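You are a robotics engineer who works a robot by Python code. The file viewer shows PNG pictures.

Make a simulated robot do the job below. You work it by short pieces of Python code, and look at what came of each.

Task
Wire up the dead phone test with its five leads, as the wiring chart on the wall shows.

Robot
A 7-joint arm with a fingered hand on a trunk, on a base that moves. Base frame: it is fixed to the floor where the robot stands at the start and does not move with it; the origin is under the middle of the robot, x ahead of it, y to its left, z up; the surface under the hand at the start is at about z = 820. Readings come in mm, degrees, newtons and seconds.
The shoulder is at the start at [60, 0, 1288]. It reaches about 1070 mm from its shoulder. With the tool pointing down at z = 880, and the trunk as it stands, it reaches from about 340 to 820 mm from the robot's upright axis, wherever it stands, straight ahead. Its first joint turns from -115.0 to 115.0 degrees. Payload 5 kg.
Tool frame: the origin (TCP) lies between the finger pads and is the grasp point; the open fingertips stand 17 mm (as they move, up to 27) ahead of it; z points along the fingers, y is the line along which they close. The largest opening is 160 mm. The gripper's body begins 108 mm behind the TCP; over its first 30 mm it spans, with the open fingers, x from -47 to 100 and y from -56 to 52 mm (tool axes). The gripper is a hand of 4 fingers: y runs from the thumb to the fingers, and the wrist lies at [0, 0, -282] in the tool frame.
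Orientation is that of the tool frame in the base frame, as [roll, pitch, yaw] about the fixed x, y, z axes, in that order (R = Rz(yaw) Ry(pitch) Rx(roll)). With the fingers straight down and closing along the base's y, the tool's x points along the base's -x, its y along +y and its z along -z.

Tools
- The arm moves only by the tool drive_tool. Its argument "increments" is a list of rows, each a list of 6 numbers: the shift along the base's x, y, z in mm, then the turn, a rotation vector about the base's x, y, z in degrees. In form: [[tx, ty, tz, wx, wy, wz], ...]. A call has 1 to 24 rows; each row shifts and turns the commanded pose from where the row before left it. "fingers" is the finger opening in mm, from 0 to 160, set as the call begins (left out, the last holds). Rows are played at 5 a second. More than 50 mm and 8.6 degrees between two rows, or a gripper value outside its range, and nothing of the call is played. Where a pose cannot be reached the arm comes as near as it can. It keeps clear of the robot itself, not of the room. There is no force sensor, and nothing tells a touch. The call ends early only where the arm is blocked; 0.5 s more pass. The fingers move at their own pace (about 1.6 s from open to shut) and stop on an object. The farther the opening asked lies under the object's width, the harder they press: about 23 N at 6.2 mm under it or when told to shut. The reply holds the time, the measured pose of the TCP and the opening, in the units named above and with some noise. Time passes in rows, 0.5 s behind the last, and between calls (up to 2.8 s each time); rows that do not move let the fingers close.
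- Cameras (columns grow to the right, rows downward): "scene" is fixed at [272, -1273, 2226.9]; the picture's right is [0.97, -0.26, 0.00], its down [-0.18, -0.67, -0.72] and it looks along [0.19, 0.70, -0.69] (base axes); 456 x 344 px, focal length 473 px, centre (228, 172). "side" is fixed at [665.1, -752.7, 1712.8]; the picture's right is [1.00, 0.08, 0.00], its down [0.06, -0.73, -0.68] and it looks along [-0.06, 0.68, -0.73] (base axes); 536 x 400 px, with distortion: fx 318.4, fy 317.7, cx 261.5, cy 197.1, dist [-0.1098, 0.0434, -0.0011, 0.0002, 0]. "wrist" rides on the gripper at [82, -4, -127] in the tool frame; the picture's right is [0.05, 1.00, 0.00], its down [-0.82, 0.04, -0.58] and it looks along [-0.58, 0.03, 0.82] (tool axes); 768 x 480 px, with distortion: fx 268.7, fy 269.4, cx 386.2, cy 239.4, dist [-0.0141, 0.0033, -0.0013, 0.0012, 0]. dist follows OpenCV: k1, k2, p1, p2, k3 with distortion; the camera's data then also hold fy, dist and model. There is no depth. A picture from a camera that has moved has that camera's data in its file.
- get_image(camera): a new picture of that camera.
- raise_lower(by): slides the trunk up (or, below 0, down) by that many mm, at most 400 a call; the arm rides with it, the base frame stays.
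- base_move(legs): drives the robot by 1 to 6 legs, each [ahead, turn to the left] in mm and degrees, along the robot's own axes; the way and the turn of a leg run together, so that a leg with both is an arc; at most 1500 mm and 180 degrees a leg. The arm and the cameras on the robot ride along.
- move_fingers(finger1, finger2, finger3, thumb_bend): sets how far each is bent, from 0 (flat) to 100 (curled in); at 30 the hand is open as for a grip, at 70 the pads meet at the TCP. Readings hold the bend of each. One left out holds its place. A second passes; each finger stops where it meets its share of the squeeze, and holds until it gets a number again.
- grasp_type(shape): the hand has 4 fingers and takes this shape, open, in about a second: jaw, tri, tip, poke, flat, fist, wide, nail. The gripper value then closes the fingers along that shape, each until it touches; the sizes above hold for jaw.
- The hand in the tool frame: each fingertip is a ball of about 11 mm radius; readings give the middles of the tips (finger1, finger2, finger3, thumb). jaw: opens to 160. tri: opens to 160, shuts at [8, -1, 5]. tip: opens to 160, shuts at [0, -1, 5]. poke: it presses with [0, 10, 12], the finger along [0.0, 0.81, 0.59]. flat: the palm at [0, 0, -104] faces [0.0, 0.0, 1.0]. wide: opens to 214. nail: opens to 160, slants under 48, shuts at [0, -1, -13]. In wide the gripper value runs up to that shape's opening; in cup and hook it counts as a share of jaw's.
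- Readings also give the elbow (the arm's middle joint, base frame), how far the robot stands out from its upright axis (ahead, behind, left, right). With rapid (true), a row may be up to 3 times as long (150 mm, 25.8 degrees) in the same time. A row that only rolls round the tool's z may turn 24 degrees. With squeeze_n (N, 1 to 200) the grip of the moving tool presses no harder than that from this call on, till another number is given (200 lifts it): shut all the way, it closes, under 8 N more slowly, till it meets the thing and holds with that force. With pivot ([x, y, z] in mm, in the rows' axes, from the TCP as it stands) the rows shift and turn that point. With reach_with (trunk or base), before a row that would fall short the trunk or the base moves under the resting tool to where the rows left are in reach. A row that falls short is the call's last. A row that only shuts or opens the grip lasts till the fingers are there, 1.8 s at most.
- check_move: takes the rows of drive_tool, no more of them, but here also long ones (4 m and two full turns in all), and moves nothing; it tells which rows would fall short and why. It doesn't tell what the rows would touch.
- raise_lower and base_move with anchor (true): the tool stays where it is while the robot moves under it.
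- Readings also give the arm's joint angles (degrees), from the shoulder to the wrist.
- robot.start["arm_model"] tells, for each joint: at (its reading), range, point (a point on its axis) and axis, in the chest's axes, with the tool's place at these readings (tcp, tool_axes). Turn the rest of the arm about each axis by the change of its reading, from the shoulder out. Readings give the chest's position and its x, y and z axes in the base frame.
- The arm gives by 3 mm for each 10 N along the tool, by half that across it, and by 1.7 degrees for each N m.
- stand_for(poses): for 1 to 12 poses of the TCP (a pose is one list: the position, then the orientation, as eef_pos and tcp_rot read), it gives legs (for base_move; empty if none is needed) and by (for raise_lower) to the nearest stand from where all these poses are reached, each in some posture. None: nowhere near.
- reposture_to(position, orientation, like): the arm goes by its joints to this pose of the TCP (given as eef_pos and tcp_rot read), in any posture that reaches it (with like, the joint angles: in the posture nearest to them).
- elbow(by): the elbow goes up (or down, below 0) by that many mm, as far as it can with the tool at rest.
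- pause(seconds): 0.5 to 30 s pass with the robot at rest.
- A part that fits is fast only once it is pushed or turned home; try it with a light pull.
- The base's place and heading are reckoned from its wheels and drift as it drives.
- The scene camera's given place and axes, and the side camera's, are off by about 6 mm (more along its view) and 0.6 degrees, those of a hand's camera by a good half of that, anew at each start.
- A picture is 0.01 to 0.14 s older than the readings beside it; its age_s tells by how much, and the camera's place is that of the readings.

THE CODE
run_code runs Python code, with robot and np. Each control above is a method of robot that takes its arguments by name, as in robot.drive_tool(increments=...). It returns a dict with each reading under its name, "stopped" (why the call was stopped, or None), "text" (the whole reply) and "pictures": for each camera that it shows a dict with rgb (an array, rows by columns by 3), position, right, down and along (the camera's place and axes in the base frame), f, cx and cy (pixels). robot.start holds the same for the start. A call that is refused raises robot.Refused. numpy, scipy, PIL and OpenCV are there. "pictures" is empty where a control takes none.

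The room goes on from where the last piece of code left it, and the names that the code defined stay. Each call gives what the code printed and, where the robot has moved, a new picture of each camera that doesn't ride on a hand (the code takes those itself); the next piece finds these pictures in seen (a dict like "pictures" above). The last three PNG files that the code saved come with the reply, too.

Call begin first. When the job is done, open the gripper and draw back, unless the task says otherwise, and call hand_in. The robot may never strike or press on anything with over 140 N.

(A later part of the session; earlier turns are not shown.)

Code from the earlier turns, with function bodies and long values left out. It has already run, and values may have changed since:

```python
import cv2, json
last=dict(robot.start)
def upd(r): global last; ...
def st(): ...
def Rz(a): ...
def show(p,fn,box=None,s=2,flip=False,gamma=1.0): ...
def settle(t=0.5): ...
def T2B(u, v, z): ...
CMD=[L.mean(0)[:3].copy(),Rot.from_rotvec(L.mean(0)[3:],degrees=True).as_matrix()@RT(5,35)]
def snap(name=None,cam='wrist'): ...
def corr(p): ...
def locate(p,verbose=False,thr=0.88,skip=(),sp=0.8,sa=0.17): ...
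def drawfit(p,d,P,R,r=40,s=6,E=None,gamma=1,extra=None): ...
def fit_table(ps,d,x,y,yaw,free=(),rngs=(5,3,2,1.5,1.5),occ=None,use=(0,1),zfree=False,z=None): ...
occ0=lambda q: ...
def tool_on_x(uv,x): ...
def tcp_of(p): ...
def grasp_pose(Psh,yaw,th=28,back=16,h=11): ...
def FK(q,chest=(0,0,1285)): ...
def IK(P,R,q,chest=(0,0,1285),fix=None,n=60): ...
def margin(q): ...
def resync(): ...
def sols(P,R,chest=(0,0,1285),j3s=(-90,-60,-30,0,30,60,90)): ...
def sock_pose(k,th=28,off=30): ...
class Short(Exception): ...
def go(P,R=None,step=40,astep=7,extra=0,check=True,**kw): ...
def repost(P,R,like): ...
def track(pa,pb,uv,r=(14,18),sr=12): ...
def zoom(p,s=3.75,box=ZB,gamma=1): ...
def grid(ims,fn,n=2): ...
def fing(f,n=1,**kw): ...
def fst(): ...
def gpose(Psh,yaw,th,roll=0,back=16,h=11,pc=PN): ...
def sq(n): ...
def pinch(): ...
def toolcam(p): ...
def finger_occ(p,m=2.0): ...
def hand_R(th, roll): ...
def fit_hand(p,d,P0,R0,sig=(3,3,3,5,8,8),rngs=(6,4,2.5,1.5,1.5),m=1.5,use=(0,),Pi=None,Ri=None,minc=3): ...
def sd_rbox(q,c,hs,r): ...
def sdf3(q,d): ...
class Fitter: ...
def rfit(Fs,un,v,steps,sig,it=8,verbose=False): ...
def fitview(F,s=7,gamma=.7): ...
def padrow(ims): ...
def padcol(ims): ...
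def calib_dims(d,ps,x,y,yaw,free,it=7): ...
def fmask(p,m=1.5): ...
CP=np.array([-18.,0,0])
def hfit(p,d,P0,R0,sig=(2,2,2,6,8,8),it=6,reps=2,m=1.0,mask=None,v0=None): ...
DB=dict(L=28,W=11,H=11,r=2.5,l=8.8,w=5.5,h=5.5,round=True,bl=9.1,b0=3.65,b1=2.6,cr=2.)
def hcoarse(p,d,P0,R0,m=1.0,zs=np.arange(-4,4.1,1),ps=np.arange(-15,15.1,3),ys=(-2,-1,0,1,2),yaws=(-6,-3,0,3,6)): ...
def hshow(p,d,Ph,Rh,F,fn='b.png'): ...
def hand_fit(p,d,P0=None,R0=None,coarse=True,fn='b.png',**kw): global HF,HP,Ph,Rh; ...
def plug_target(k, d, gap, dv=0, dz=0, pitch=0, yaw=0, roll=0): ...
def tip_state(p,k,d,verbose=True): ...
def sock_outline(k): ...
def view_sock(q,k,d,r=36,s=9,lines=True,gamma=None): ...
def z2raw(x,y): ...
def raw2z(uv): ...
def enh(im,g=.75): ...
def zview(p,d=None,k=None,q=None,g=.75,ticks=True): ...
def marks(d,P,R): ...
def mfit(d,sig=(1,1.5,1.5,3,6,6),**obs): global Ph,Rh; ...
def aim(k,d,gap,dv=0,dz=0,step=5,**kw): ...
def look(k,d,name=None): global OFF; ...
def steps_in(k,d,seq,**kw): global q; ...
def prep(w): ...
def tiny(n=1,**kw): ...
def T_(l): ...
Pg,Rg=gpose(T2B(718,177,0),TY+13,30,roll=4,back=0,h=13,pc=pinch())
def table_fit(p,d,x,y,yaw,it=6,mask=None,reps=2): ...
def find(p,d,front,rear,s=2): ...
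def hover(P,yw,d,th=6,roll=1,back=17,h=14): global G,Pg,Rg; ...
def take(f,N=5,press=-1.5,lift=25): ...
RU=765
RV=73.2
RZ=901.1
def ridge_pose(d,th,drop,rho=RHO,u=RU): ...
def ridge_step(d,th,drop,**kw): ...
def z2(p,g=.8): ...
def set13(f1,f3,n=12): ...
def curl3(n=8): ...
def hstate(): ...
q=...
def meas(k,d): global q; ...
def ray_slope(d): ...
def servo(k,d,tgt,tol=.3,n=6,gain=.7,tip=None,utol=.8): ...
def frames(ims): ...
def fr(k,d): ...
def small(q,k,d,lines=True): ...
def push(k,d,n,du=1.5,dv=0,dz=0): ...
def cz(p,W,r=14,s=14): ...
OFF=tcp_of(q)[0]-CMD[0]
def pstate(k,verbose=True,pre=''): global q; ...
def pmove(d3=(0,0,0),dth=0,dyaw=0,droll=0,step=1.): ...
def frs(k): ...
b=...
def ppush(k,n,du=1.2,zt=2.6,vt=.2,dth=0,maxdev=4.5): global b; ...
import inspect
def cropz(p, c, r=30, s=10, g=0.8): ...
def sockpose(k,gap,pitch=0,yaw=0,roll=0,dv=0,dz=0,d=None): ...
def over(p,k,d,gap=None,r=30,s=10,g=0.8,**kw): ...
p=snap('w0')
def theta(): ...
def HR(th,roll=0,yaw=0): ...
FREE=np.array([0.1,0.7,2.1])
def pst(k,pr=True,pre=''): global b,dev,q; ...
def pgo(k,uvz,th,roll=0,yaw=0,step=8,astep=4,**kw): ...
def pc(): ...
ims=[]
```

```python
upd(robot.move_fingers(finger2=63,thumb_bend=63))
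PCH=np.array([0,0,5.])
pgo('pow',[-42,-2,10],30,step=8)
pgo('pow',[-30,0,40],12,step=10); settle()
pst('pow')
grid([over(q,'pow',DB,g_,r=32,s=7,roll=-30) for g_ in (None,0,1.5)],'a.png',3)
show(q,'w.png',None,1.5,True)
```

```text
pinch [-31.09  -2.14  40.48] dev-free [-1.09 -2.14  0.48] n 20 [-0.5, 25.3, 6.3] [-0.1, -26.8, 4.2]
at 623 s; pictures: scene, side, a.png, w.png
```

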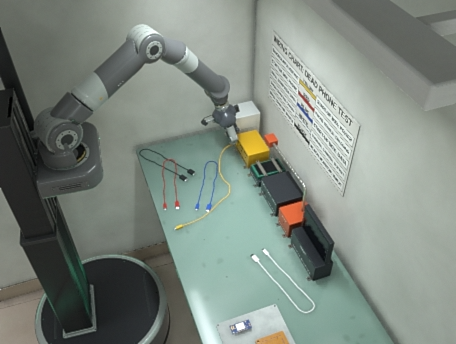

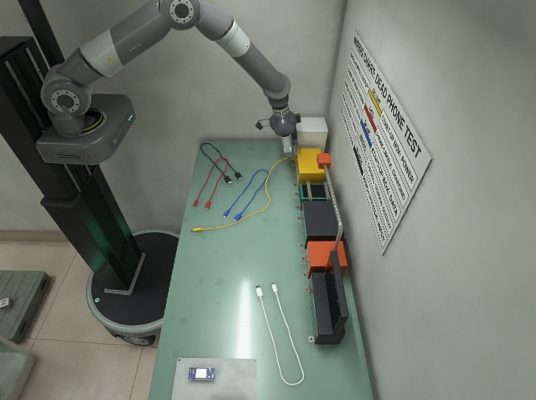

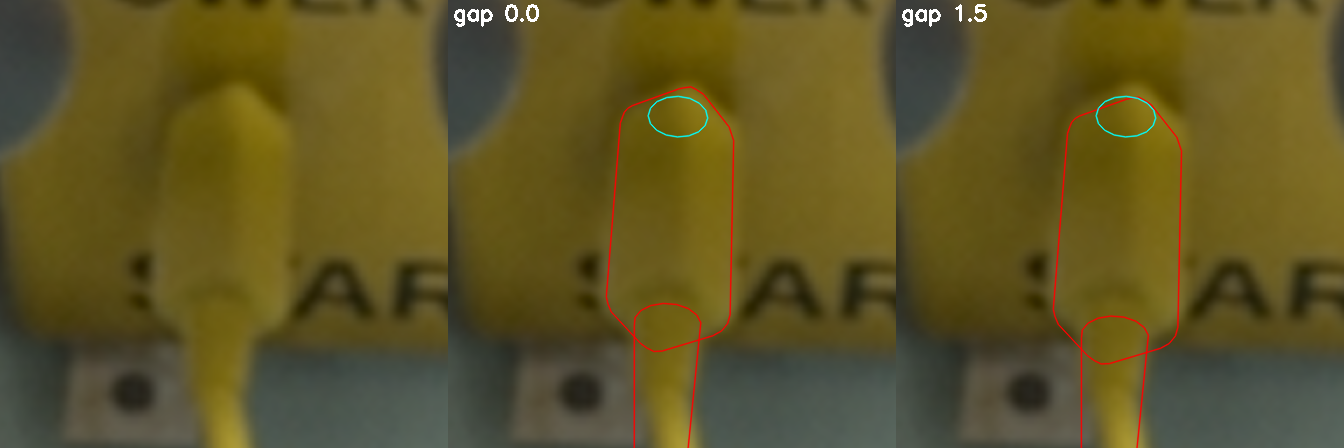

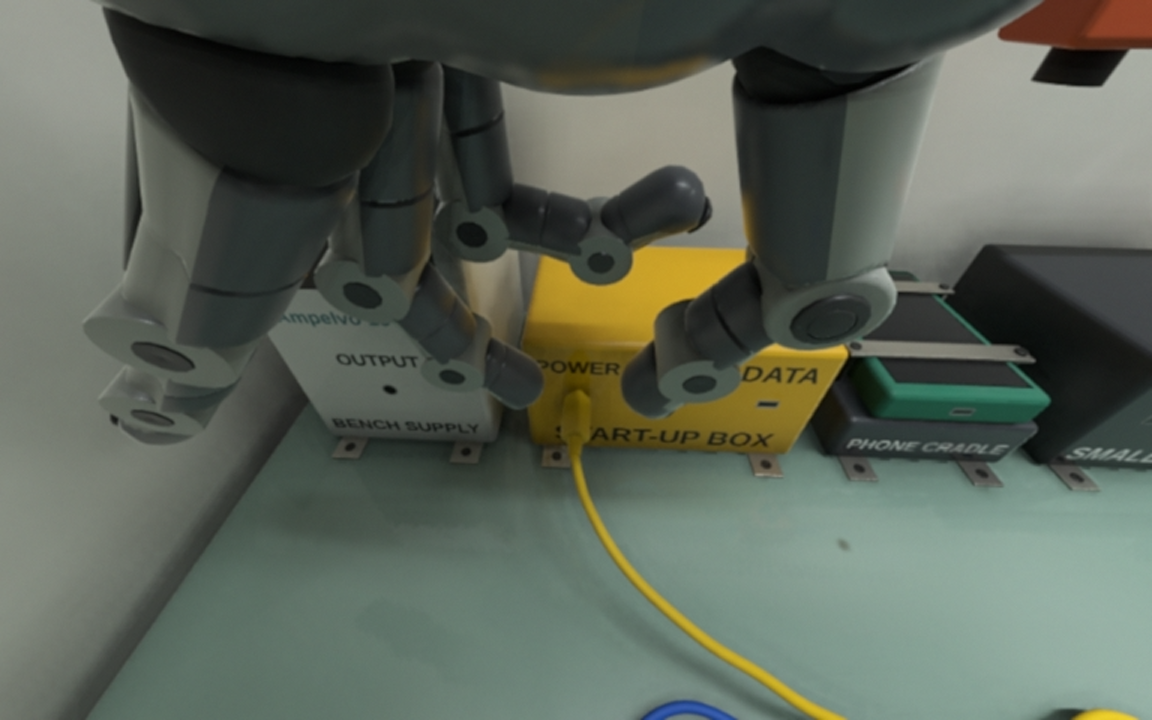

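```python
go(T2B(620,150,990),HR(6))
sq(200); upd(robot.grasp_type(shape='nail')); fing(19,n=2)
go(np.array([520,20,980.]),HR(6,yaw=60))
go(np.array([450,-70,960.]),HR(6,yaw=120))
go(np.array([420,-100,900.]),HR(6,yaw=180)); settle(); st()
p=corr(snap('y2')); show(p,'w.png',None,2,True)
```

```text
Traceback (most recent call last):
  File "code98", line 4, in <module>
    go(np.array([450,-70,960.]),HR(6,yaw=120))
    ~~^^^^^^^^^^^^^^^^^^^^^^^^^^^^^^^^^^^^^^^^
  File "code22", line 9, in go
    if not tx.startswith('every row'): raise Short(tx)
                                       ^^^^^^^^^^^^^^^
Short: would fall short: row 8, 9 (row 8: joint 7 at its end (1 is at the shoulder); short by 13.0 mm and 7.0 degrees; another posture of the arm reaches the last pose; with reach_with the robot looks for a place from which the rows are in reach)
fingertips at the last pose, as now bent (base frame): [[367.0, -167.0, 971.0], [434.0, -84.0, 973.0], [331.0, -120.0, 980.0], [469.0, -59.0, 975.0]]
at 632 s; pictures: scene, side
```

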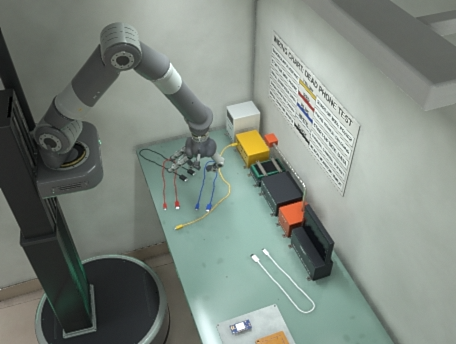

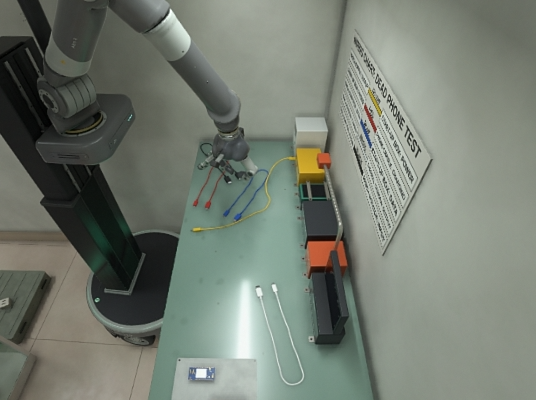

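```python
st(); print(last["joints allow a turn about the tool's z of"])
am=robot.start['arm_model']; print(am if len(str(am))<2500 else str(am)[:2500])
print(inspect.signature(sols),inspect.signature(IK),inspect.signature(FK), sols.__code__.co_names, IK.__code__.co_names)
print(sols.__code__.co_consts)
```

```text
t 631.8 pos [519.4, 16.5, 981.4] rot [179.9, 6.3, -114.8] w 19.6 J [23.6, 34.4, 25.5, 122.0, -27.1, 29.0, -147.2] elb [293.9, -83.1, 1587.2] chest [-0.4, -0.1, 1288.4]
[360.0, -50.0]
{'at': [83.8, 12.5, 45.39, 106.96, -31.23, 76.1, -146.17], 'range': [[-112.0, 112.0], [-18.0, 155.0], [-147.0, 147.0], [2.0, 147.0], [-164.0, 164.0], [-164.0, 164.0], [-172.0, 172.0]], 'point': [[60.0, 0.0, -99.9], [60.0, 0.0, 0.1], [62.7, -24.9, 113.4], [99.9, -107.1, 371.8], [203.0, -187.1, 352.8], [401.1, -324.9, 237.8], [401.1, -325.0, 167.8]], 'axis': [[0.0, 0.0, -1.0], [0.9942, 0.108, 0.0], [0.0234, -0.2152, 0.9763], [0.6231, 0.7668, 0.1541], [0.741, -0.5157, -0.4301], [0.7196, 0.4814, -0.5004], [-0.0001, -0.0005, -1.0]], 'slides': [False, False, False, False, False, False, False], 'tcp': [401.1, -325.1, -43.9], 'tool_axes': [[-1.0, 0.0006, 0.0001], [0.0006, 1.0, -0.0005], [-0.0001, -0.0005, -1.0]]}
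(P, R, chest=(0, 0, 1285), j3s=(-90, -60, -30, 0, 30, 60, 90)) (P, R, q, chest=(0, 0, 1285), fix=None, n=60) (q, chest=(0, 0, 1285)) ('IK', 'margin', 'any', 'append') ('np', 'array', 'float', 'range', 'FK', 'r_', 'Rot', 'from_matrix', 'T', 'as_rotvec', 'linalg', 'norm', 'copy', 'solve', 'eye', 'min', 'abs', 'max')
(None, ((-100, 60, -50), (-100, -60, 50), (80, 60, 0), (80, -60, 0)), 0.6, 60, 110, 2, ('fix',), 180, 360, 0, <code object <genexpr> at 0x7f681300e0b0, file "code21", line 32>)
at 632 s; pictures: none, as the robot has not moved
```

```python
Pp=np.array([398,-103,845.]); Rp=HR(6,yaw=180)
r=IK(Pp,Rp,[30,50,20,118,-140,-10,-150]); print(r)
for j3 in (-40,-25,-10,0,10,25,40):
    for seed in ([20,50,j3,118,-140,-10,-150],[20,50,j3,118,-100,20,-160],[20,50,j3,118,-100,-20,-160]):
        r=IK(Pp,Rp,seed,fix=2)
        qq=r[0] if isinstance(r,tuple) else r
        if qq is not None: print(j3,np.round(qq,0), r[1:] if isinstance(r,tuple) else '')
```

```text
[   5.02   48.72  -10.46  127.97 -144.18  -13.06 -136.42]
-40 [ -24.   60.  -40.  128.  -89.  -39. -167.] 
-40 [ -24.   60.  -40.  128.  -89.  -39. -167.] 
-40 [ -24.   60.  -40.  128.  -89.  -39. -167.] 
-25 [  -9.   52.  -25.  128. -109.  -23. -162.] 
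-25 [  -9.   52.  -25.  128. -109.  -23. -162.] 
-25 [  -9.   52.  -25.  128. -109.  -23. -162.] 
-10 [   5.   49.  -10.  128. -146.  -13. -135.] 
-10 [   5.   49.  -10.  128. -146.  -13. -135.] 
-10 [   5.   49.  -10.  128. -146.  -13. -135.] 
0 [  15.   48.    0.  128. -189.  -11.  -95.] 
0 [  15.   48.    0.  128.  -15.   11. -281.] 
0 [  15.   48.    0.  128. -189.  -11.  -95.] 
10 [  25.   49.   10.  128. -223.  -16.  -63.] 
10 [  25.   49.   10.  128.  -51.   16. -251.] 
10 [  25.   49.   10.  128. -223.  -16.  -63.] 
25 [  40.   52.   25.  128. -244.  -27.  -41.] 
25 [  40.   52.   25.  128.  -78.   27. -235.] 
25 [  40.   52.   25.  128. -244.  -27.  -41.] 
40 [  54.   60.   40.  128. -252.  -44.  -30.] 
40 [  54.   60.   40.  128.  -95.   44. -233.] 
40 [  54.   60.   40.  128. -252.  -44.  -30.]
at 632 s; pictures: none, as the robot has not moved
```

```python
Ph_=np.array([425,-100,935.]); Rp=HR(6,yaw=180)
like=IK(Ph_,Rp,[-5,45,-22,128,-125,-17,-152],fix=2); print(like)
repost(Ph_,Rp,list(map(float,like)))
go(np.array([415,-102,885.]),Rp); settle(); st()
p=corr(snap('y2')); show(p,'w.png',None,2,True)
```

```text
[  -6.26   37.26  -22.    128.12 -145.03  -29.08 -125.73]
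t 636.6 pos [424.2, -99.1, 935.6] rot [-179.7, 6.1, 5.2] w 19.6 J [-6.5, 37.8, -22.4, 128.0, -143.8, -29.1, -127.0] elb [325.7, 14.8, 1572.2] chest [-0.3, -0.2, 1288.4]
t 637.9 pos [415.2, -101.8, 885.7] rot [-179.8, 6.1, 5.0] w 19.6 J [-2.1, 44.4, -17.6, 127.5, -139.2, -21.6, -135.3] elb [358.9, -1.1, 1535.3] chest [-0.5, -0.2, 1288.3]
at 638 s; pictures: scene, side, w.png
```

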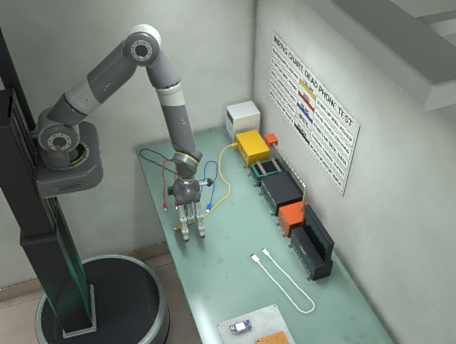

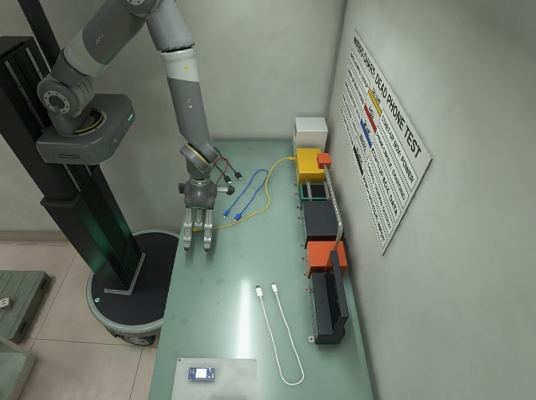

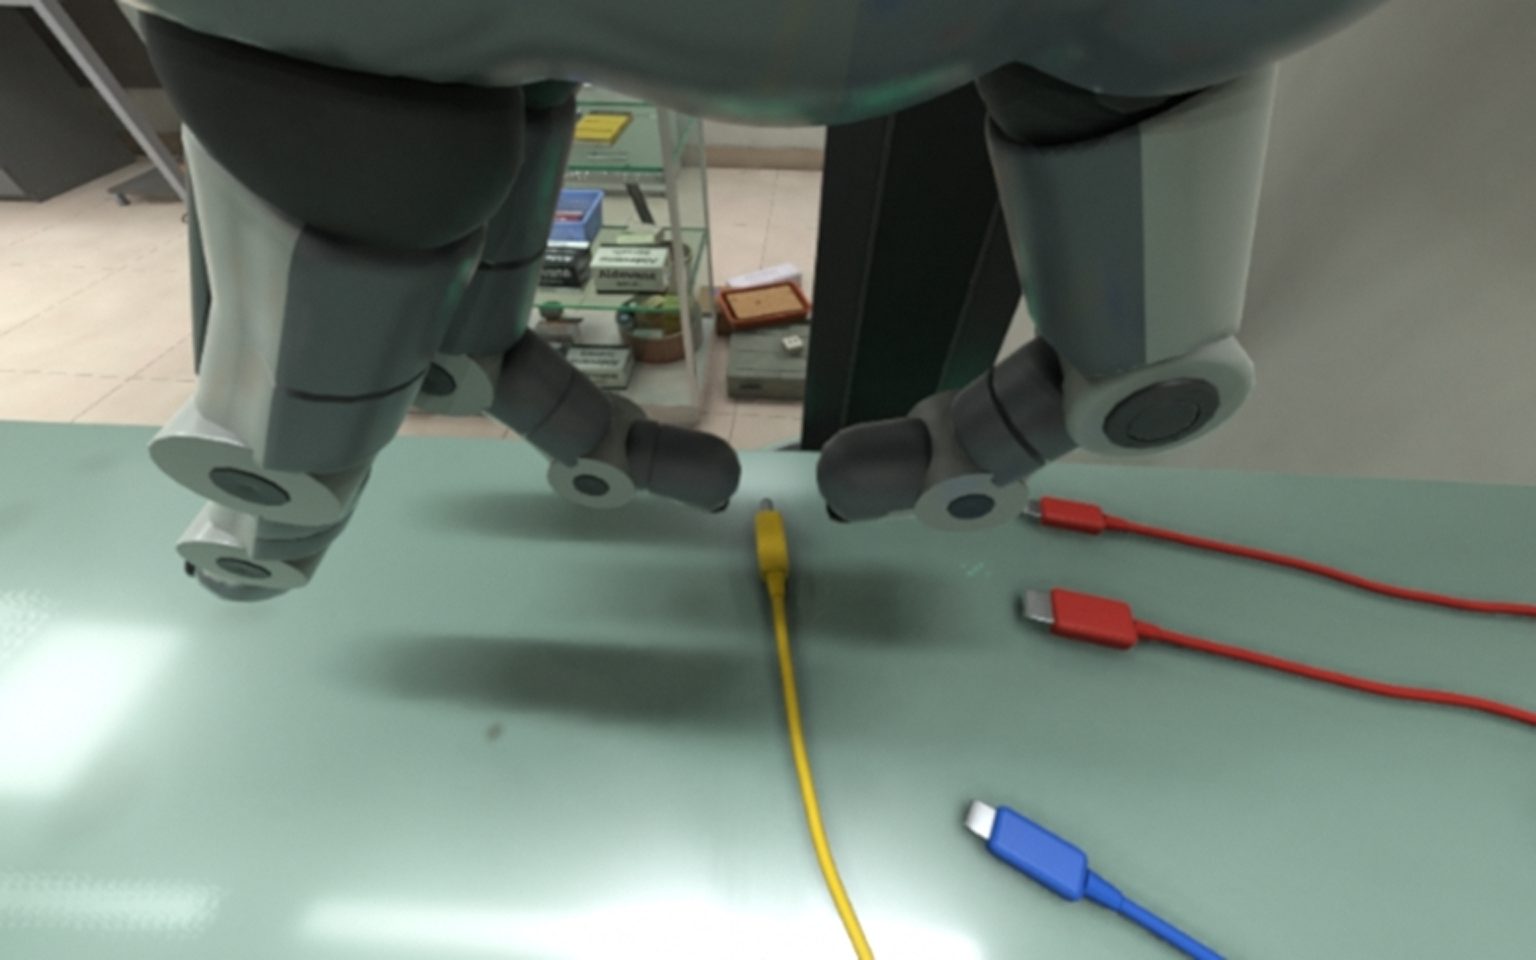

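```python
r=find(p,DB,(768,514),(774,568)); print(r)
r2=hover(r[0],r[1],DB,th=6,roll=1,back=17); print(r2)
```

```text
plug [ 374.71 -109.75  826.  ] yaw -167.1 e 4.1
(array([ 374.71, -109.75,  826.  ]), np.float64(-167.05382879450923))
seen [ 374.44 -108.57  826.  ] -167.5 4.0 rel pinch [ 17.4   -1.46 -20.41] tcp-cmd [ 0.46 -0.32 -0.19]
t 640.3 pos [390.9, -106.3, 833.2] rot [178.9, 6.1, 12.9] w 19.6 J [4.5, 50.7, -10.3, 128.6, -142.6, -8.8, -147.2] elb [382.3, -33.7, 1503.6] chest [-0.5, -0.2, 1288.3]
None
at 640 s; pictures: scene, side, b.png, a.png
```

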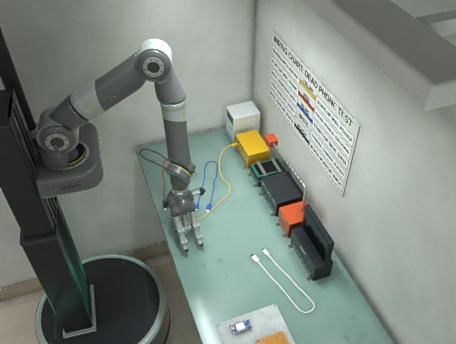

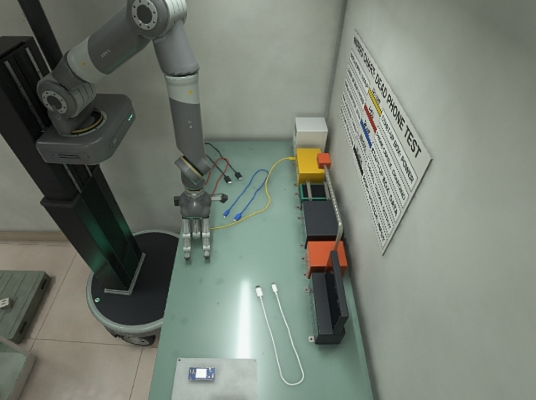

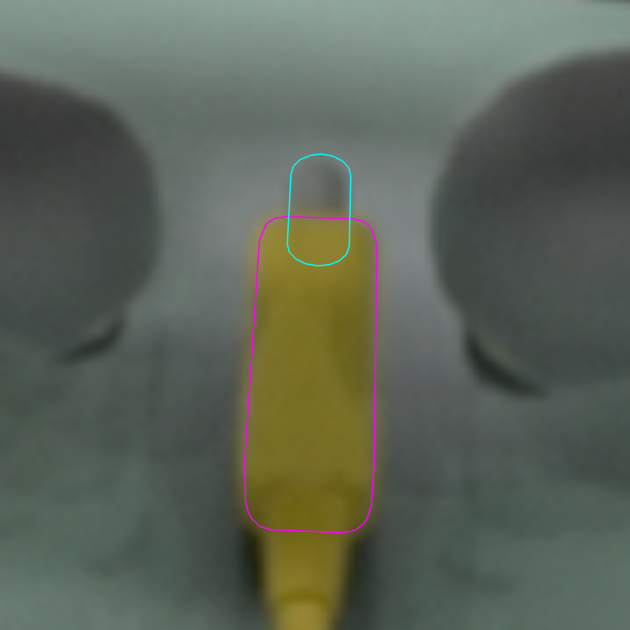

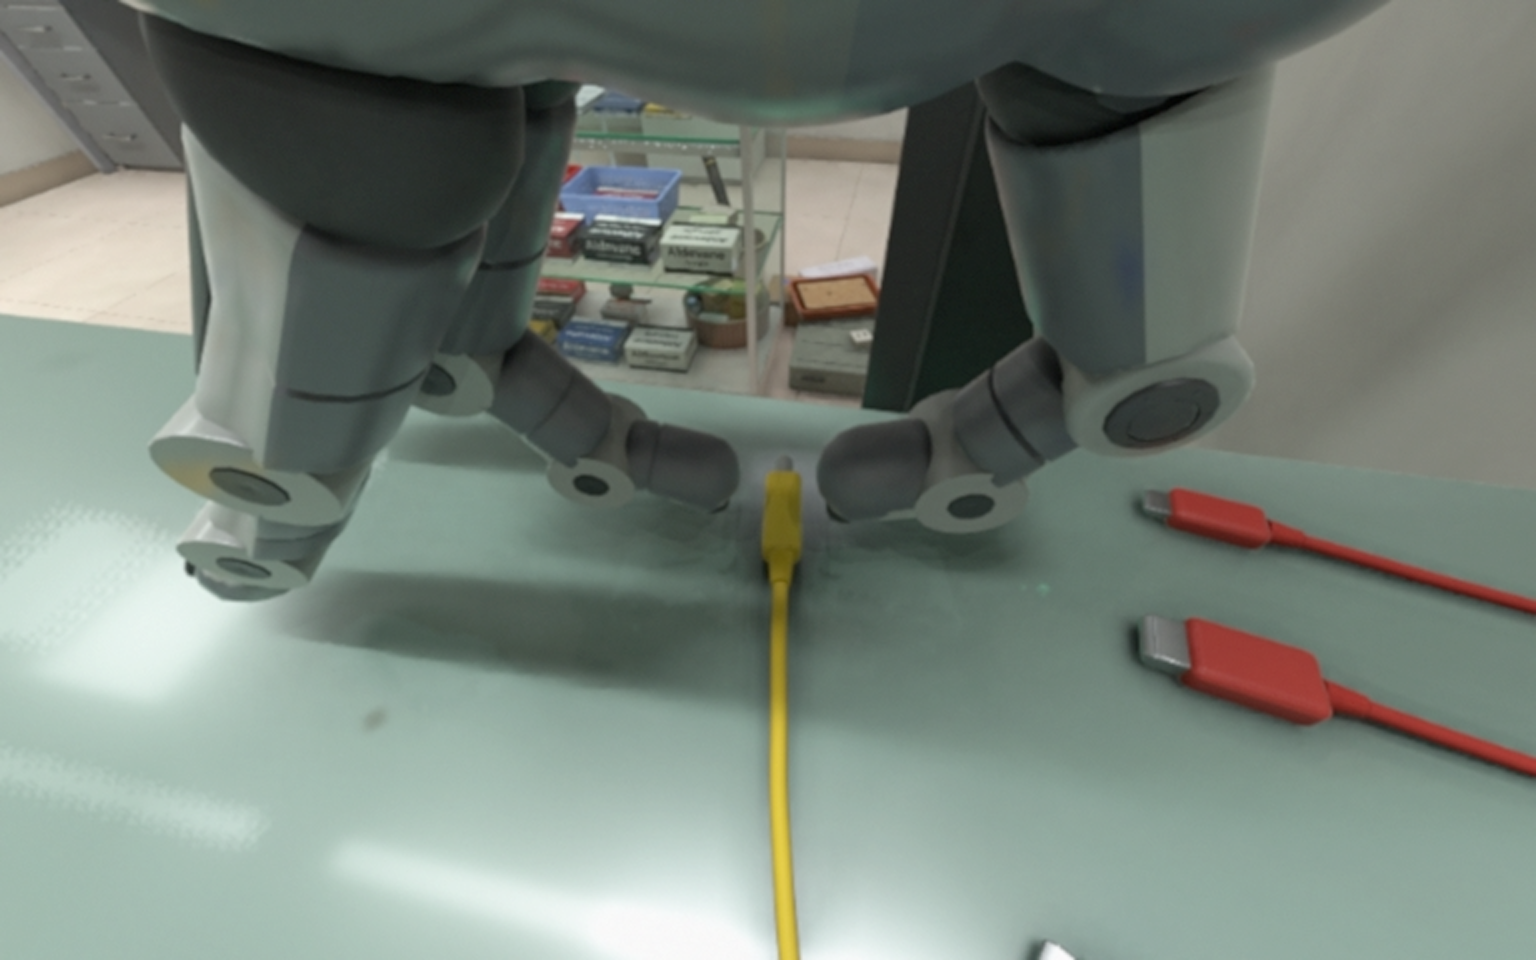

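```python
upd(robot.elbow(by=-15)); st()
take(3); st()
```

```text
t 640.9 pos [391.0, -106.1, 833.3] rot [179.0, 6.1, 12.9] w 19.6 J [3.9, 50.9, -10.8, 128.6, -139.4, -9.1, -150.1] elb [380.9, -29.9, 1500.1] chest [-0.4, -0.1, 1288.8]
  z [389.5, -105.1, 818.2] w 19.9 [3.0, 71.0, 1.0, 56.0] [[30.4, 122.1, -11.6], [0.0, 19.7, -11.9], [-29.8, 124.8, -15.6], [0.4, -22.2, -14.0]]
  z [391.1, -106.3, 817.9] w 8.0 [7.0, 73.0, 12.0, 58.0] [[29.9, 117.3, -10.0], [0.0, 12.8, -11.7], [-29.9, 113.3, -5.3], [-0.7, -17.6, -15.0]]
  z [391.7, -107.9, 829.3] w 7.4 [18.0, 73.0, 23.0, 58.0] [[30.2, 104.9, -0.1], [0.0, 12.8, -11.7], [-30.1, 99.5, 2.9], [0.8, -17.0, -14.4]]
  z [389.9, -105.6, 845.2] w 7.4 [21.0, 73.0, 23.0, 58.0] [[30.9, 101.2, 2.0], [0.0, 12.8, -11.7], [-30.1, 99.5, 2.9], [0.8, -17.0, -14.4]]
t 647.9 pos [389.9, -105.6, 845.2] rot [178.8, 6.1, 12.4] w 7.4 J [2.6, 49.1, -12.0, 129.6, -139.2, -10.4, -149.0] elb [377.2, -22.4, 1511.1] chest [-0.4, -0.3, 1288.8]
at 648 s; pictures: scene, side, a.png
```

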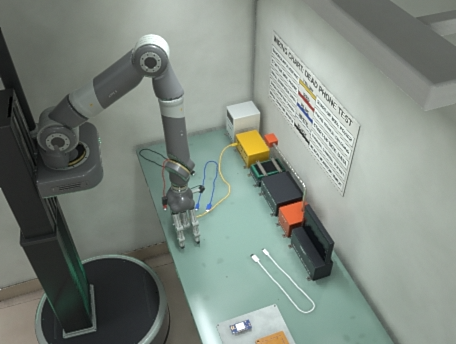

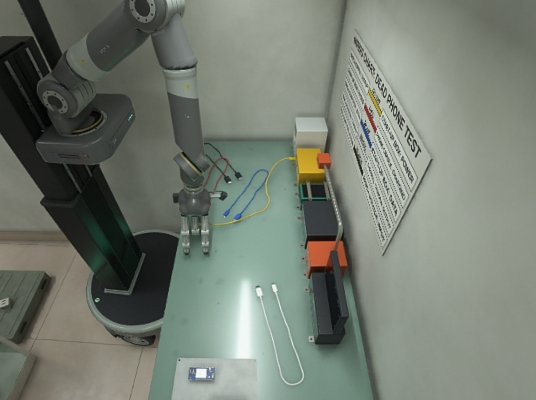

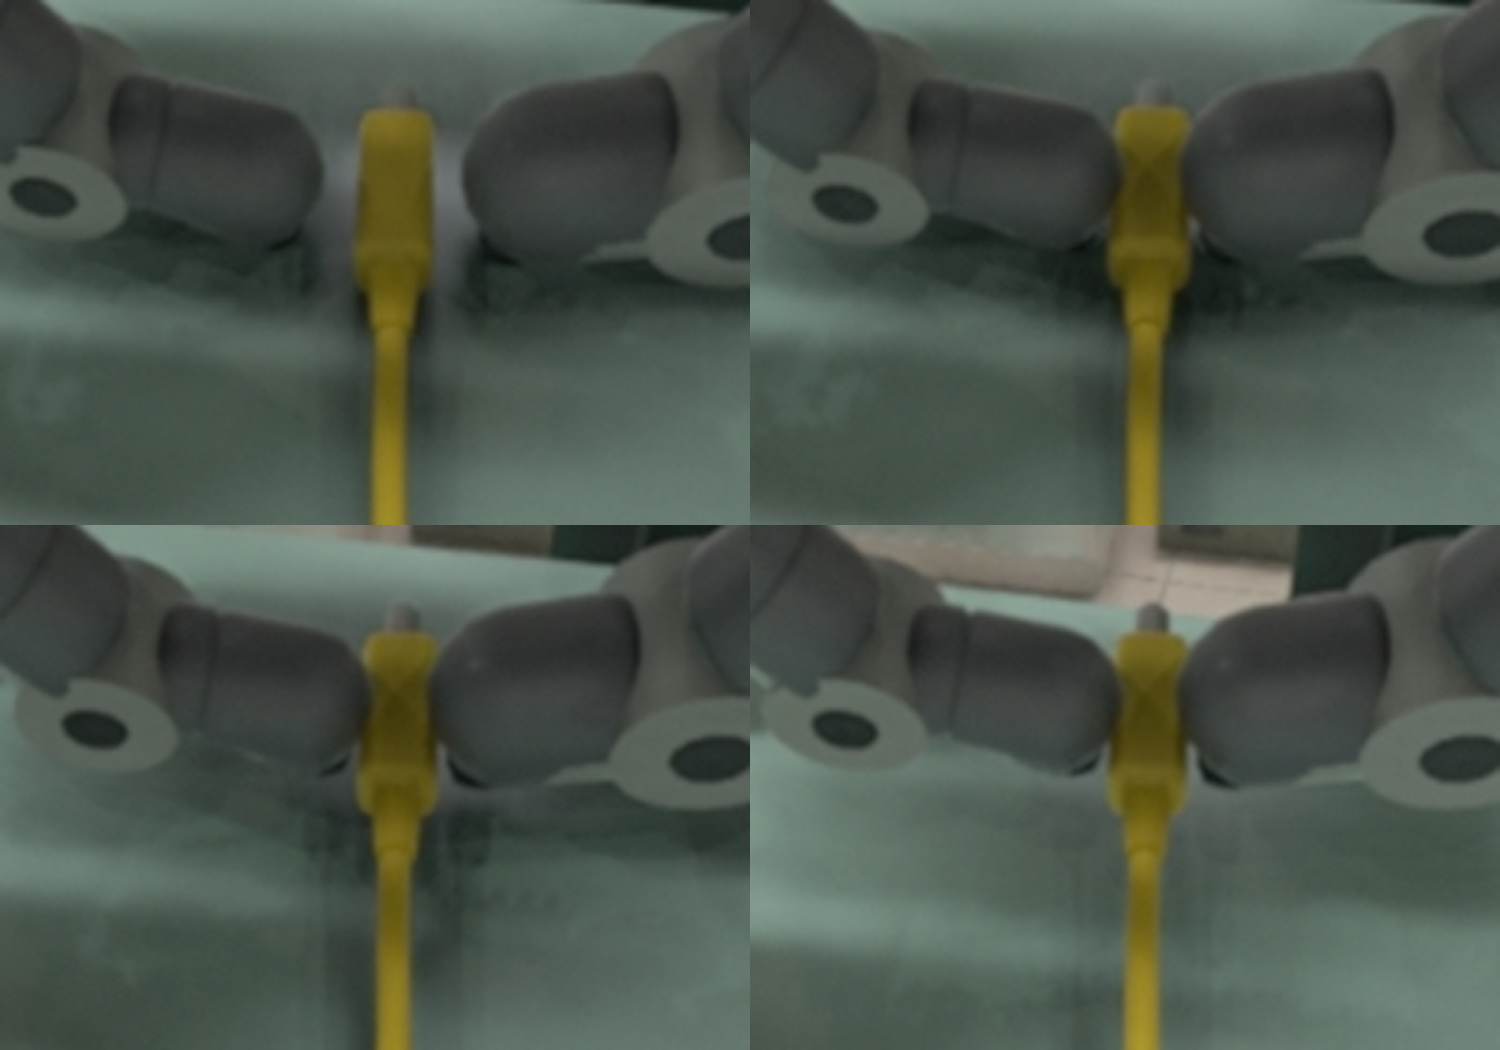

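```python
Rh=Rg.T@Rz(-167.5); Ph=pinch()+Rh@np.array([17.,0,-6]); print(Ph,Rh.round(2))
ims=[]
for P_,yw in [((420,-80,875),165),((470,-30,890),120),((530,30,900),70),((600,80,915),25),((640,110,930),0)]:
    go(np.array(P_,float),HR(6,yaw=yw),step=20,astep=6); st()
    p=snap(); ims.append(zoom(p,2.2))
grid(ims,'a.png',3)
```

```text
[-15.88  -1.21  -5.31] [[-0.99  0.   -0.1 ]
 [-0.    1.    0.02]
 [ 0.1   0.02 -0.99]]
t 649.1 pos [421.2, -81.4, 876.6] rot [-180.0, 6.2, -10.1] w 7.4 J [-6.1, 46.6, -19.6, 126.5, -129.5, -23.8, -125.6] elb [366.5, 19.7, 1525.7] chest [-0.3, -0.4, 1288.7]
t 651.1 pos [469.8, -30.6, 890.6] rot [-180.0, 5.7, -55.0] w 7.4 J [-16.2, 47.2, -25.6, 122.3, -116.4, -32.9, -81.5] elb [359.7, 67.7, 1526.5] chest [-0.4, -0.3, 1288.7]
t 653.4 pos [529.7, 29.9, 900.5] rot [-179.9, 6.0, -105.1] w 7.4 J [-26.6, 49.1, -30.2, 117.1, -107.4, -36.6, -28.0] elb [350.9, 123.6, 1514.4] chest [-0.5, -0.4, 1288.7]
t 655.3 pos [601.7, 79.4, 914.1] rot [-179.9, 6.0, -150.0] w 6.6 J [-37.5, 54.2, -37.7, 107.0, -106.9, -41.7, 30.2] elb [338.4, 180.8, 1488.0] chest [-0.2, 0.0, 1288.8]
t 656.8 pos [640.5, 110.2, 930.3] rot [180.0, 6.0, -175.1] w 6.6 J [-43.0, 58.4, -43.3, 98.8, -108.7, -48.0, 67.2] elb [329.7, 215.4, 1464.2] chest [-0.3, -0.1, 1288.8]
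at 657 s; pictures: scene, side, a.png
```

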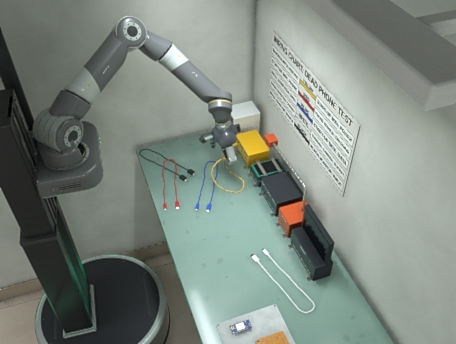

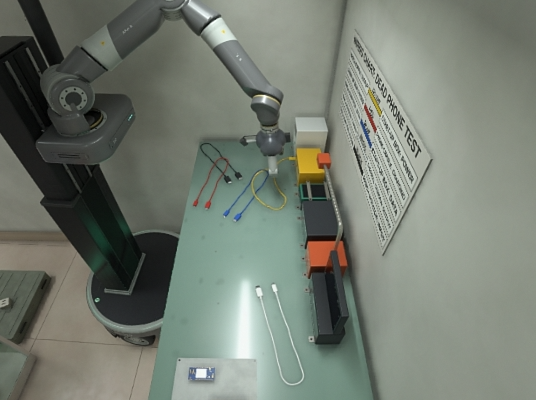

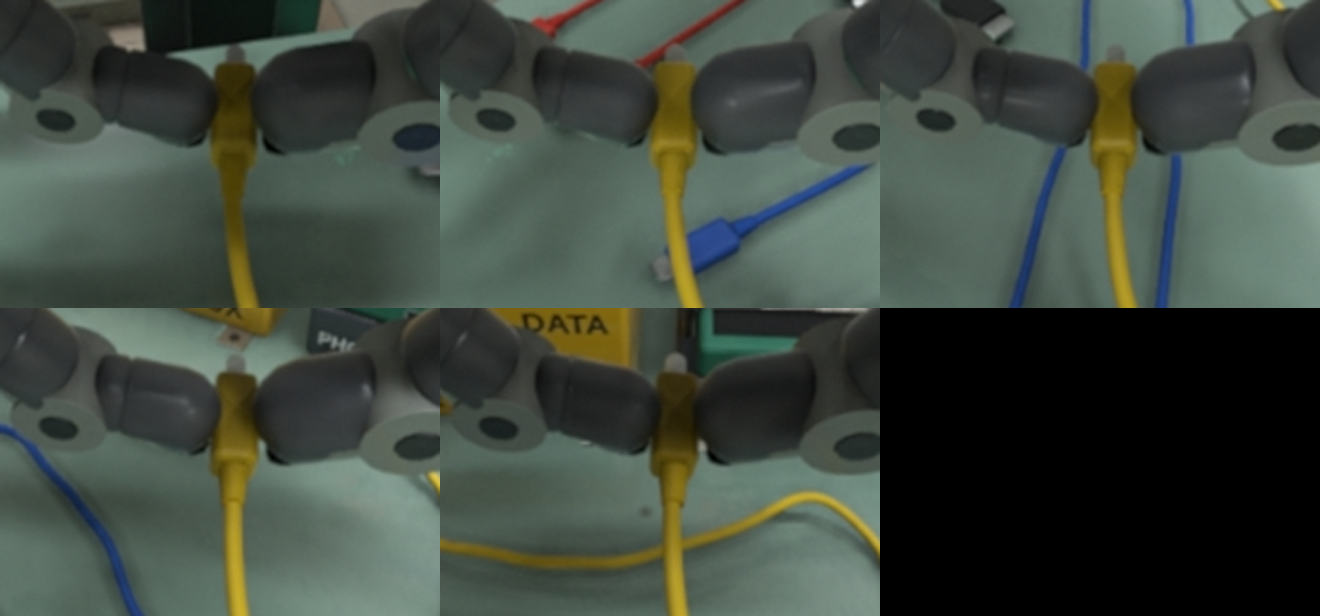

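```python
import dis
def brief(f):
    out=[]
    for i in dis.get_instructions(f):
        if i.opname in('CACHE','RESUME','PUSH_NULL','PRECALL'): continue
        a=i.argrepr if i.argrepr else ('' if i.arg is None else str(i.arg))
        o=i.opname.replace('LOAD_FAST_LOAD_FAST','').replace('LOAD_FAST_BORROW_LOAD_FAST_BORROW','').replace('LOAD_FAST_BORROW','').replace('LOAD_FAST','').replace('LOAD_GLOBAL','').replace('LOAD_CONST','').replace('LOAD_SMALL_INT','').replace('BINARY_OP','').replace('STORE_FAST','=>').replace('STORE_GLOBAL','=>G').replace('LOAD_ATTR','.')
        out.append((o+' '+a).strip().replace(' + NULL',''))
    print(' | '.join(out))
brief(ridge_pose); brief(ridge_step); print(RU,RV,RZ,CP,OFF, globals().get('RHO'))
brief(set13); brief(curl3); brief(take); brief(sq); brief(fing)
```

```text
Rz | TY | CALL 1 | Rx | rho | CALL 1 | @ | =>_ Rr, Rr | Ry | th | UNARY_NEGATIVE | CALL 1 | @ | RD | @ | => R | T2B | u | RV | RZ | CALL 3 | Rr | None | None | BUILD_SLICE 2 | 2 | BUILD_TUPLE 2 | BINARY_SUBSCR | d | 'H' | BINARY_SUBSCR | 2 | / | drop | + | * | + | => B | pinch | CALL 0 | => pc | Ph | Rh | CP | @ | + | 1 | BINARY_SUBSCR | pc | 1 | STORE_SUBSCR | B, R | pc | @ | - | R | BUILD_TUPLE 2 | RETURN_VALUE
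ridge_pose | d, th | drop | BUILD_TUPLE 3 | BUILD_MAP 0 | kw | DICT_MERGE 1 | CALL_FUNCTION_EX 1 | UNPACK_SEQUENCE 2 | =>_=> P, R | go | P | OFF | - | R | 2.5 | 2 | ('step', 'astep') | CALL_KW 4 | POP_TOP | settle | CALL 0 | POP_TOP | snap | CALL 0 | => p | locate | p | CALL 1 | => q | tcp_of | q | CALL 1 | UNPACK_SEQUENCE 2 | =>_=> Pt, Rt | Rz | TY | CALL 1 | Rx | kw | . get|self | 'rho' | RHO | CALL 2 | CALL 1 | @ | => Rr | pinch | CALL 0 | => pc | Ph | Rh | CP | @ | + | 1 | BINARY_SUBSCR | pc | 1 | STORE_SUBSCR | Rr | . T | Pt, Rt | pc | @ | + | T2B | kw | . get|self | 'u' | RU | CALL 2 | RV | RZ | CALL 3 | - | @ | 0 | 0 | d | 'H' | BINARY_SUBSCR | 2 | / | BUILD_LIST 3 | - | => rel | print | 'th' | th | 'drop' | drop | 'actual' | rel | 'n' | q | 'nloc' | BINARY_SUBSCR | last | 'width' | BINARY_SUBSCR | last | 'fingertips' | BINARY_SUBSCR | 1 | BINARY_SUBSCR | last | 'fingertips' | BINARY_SUBSCR | 3 | BINARY_SUBSCR | CALL 11 | POP_TOP | p | RETURN_VALUE
765 73.2 901.1 [-18.   0.   0.] [-0.4   1.45  1.59] 20
range | n | CALL 1 | GET_ITER | FOR_ITER to L4 | => i | upd | robot | . move_fingers|self | f1, f3 | ('finger1', 'finger3') | CALL_KW 2 | CALL 1 | POP_TOP | last | 'bend' | BINARY_SUBSCR | => b | abs | b | 0 | BINARY_SUBSCR | f1 | - | CALL 1 | 2 | COMPARE_OP bool(<=) | POP_JUMP_IF_TRUE to L2 | JUMP_BACKWARD to L1 | abs | b | 2 | BINARY_SUBSCR | f3 | - | CALL 1 | 2 | COMPARE_OP bool(<=) | POP_JUMP_IF_TRUE to L3 | JUMP_BACKWARD to L1 | POP_TOP | JUMP_FORWARD to L5 | END_FOR | POP_TOP | print | 'set13' | _CHECK i | 1 | + | '' | ('end',) | CALL_KW 3 | POP_TOP | fst | CALL 0 | POP_TOP | RETURN_CONST None
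range | n | CALL 1 | GET_ITER | FOR_ITER to L3 | => i | upd | robot | . move_fingers|self | 100 | ('finger3',) | CALL_KW 1 | CALL 1 | POP_TOP | last | 'bend' | BINARY_SUBSCR | 2 | BINARY_SUBSCR | 97 | COMPARE_OP bool(>=) | POP_JUMP_IF_TRUE to L2 | JUMP_BACKWARD to L1 | POP_TOP | JUMP_FORWARD to L4 | END_FOR | POP_TOP | print | 'curl3' | _CHECK i | 1 | + | '' | ('end',) | CALL_KW 3 | POP_TOP | fst | CALL 0 | POP_TOP | RETURN_CONST None
go | Pg | BUILD_LIST 0 | (0, 0, 4) | LIST_EXTEND 1 | + | Rg | 5 | ('step',) | CALL_KW 3 | POP_TOP | go | Pg | 0 | 0 | press | BUILD_LIST 3 | + | Rg | 2 | ('step',) | CALL_KW 3 | POP_TOP | settle | CALL 0 | POP_TOP | snap | CALL 0 | => a | fst | CALL 0 | POP_TOP | fing | f, N | ('squeeze_n',) | CALL_KW 2 | POP_TOP | settle | CALL 0 | POP_TOP | fst | CALL 0 | POP_TOP | snap | CALL 0 | => b | go | Pg | BUILD_LIST 0 | (0, 0, 8) | LIST_EXTEND 1 | + | Rg | 2.5 | ('step',) | CALL_KW 3 | POP_TOP | settle | CALL 0 | POP_TOP | fst | CALL 0 | POP_TOP | snap | CALL 0 | => c_ | go | Pg | 0 | 0 | lift | BUILD_LIST 3 | + | Rg | 6 | ('step',) | CALL_KW 3 | POP_TOP | settle | CALL 0 | POP_TOP | fst | CALL 0 | POP_TOP | snap | CALL 0 | => d_ | grid | a, b | c_, d_ | BUILD_TUPLE 4 | GET_ITER | _AND_CLEAR q | SWAP 2 | BUILD_LIST 0 | SWAP 2 | GET_ITER | FOR_ITER to L2 | => q | zoom | q | 0.8 | ('gamma',) | CALL_KW 2 | LIST_APPEND 2 | JUMP_BACKWARD to L1 | END_FOR | POP_TOP | SWAP 2 | => q | 'a.png' | CALL 2 | POP_TOP | d_ | RETURN_VALUE | SWAP 2 | POP_TOP | SWAP 2 | => q | RERAISE 0
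upd | robot | . drive_tool|self | 0 | BUILD_LIST 1 | 6 | * | BUILD_LIST 1 | n | ('increments', 'squeeze_n') | CALL_KW 2 | CALL 1 | POP_TOP | RETURN_CONST None
upd | robot | . drive_tool | () | 0 | BUILD_LIST 1 | 6 | * | BUILD_LIST 1 | n | * | f | ('increments', 'fingers') | BUILD_CONST_KEY_MAP 2 | kw | DICT_MERGE 1 | CALL_FUNCTION_EX 1 | CALL 1 | =>_ r, r | RETURN_VALUE
at 657 s; pictures: none, as the robot has not moved
```

```python
d=DB
def ridge_arrive(d,th=22,h=28):
    global OFF
    P,R=ridge_pose(d,th,h+15); go(P-T2B(45,0,0),R,step=20,astep=5)
    P,R=ridge_pose(d,th,h); go(P,R,step=12); settle()
    qq=locate(snap()); OFF=tcp_of(qq)[0]-CMD[0]; print('OFF',OFF,qq['nloc']); st()
    return qq
qq=ridge_arrive(d)
ims=[zoom(qq,2.5)]
for dr in (14,9,6.5):
    p=ridge_step(d,22,dr); ims.append(zoom(p,2.5))
grid(ims,'a.png',2); show(p,'w.png',None,1.5,True)
```

```text
OFF [ 0.24 -0.48  0.61] 27
t 661.2 pos [761.7, 132.2, 921.3] rot [158.4, 20.6, 176.8] w 6.1 J [-21.8, 60.8, -26.5, 87.8, -84.3, -44.2, 41.5] elb [399.4, 115.1, 1447.9] chest [-0.4, -0.1, 1288.8]
th 22 drop 14 actual [ 0.47  0.57 14.24] n 27 6.1 [-0.2, 12.3, -12.4] [0.1, -17.2, -13.4]
th 22 drop 9 actual [0.67 1.54 9.8 ] n 26 6.4 [-0.2, 12.3, -12.4] [0.1, -17.2, -13.4]
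th 22 drop 6.5 actual [1.14 0.58 8.15] n 26 6.2 [-0.2, 12.3, -12.4] [0.1, -17.2, -13.4]
at 666 s; pictures: scene, side, a.png, w.png
```

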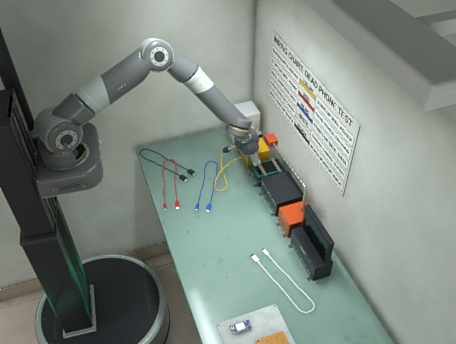

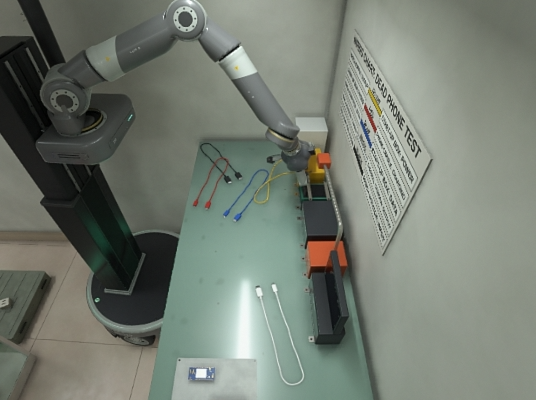

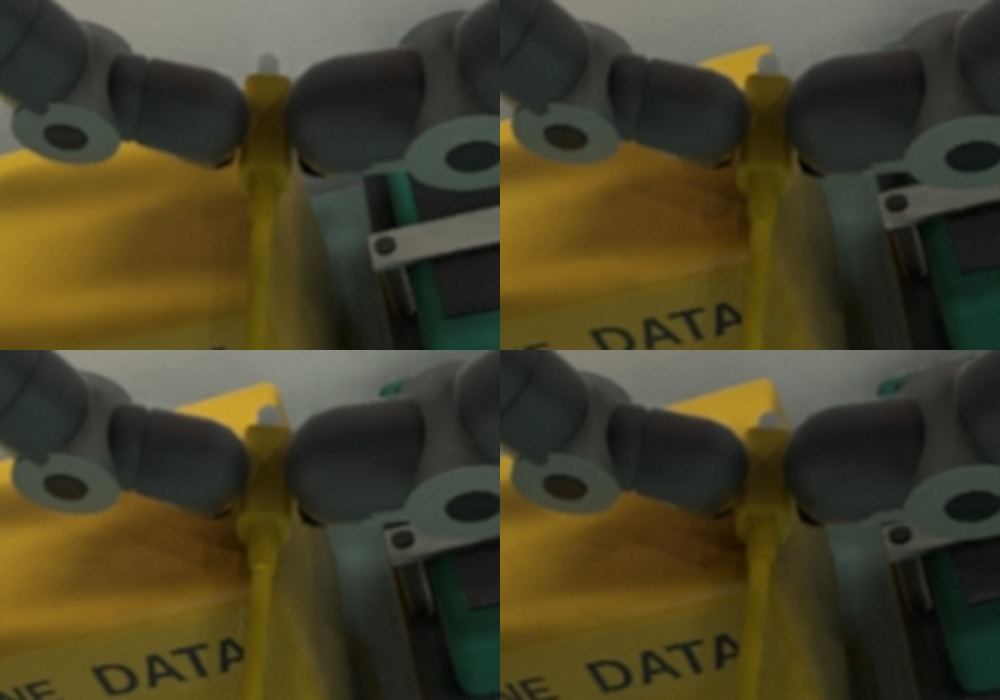

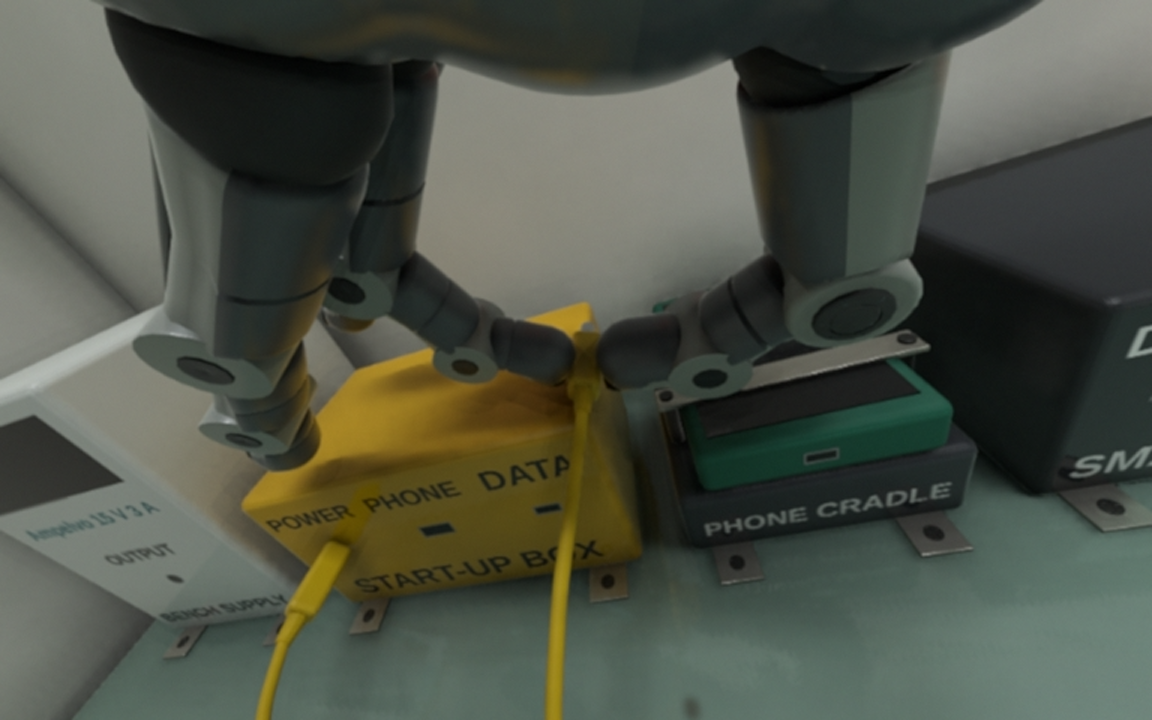

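```python
ims=[]
for th,dr in ((22,4.5),(24,3.0),(28,2.5)):
    p=ridge_step(d,th,dr); ims.append(cv2.resize(zview(p),(500,500),interpolation=cv2.INTER_AREA))
grid(ims,'a.png',3)
```

```text
th 22 drop 4.5 actual [1.13 0.51 7.44] n 25 6.3 [-0.2, 12.3, -12.4] [-0.1, -16.8, -14.1]
th 24 drop 3.0 actual [ 1.   -0.14  5.18] n 24 7.7 [-0.2, 12.3, -12.4] [-0.1, -16.8, -14.1]
th 28 drop 2.5 actual [ 0.79 -0.31  5.11] n 23 7.7 [-0.2, 12.3, -12.4] [-0.1, -16.8, -14.1]
at 670 s; pictures: scene, side, a.png
```

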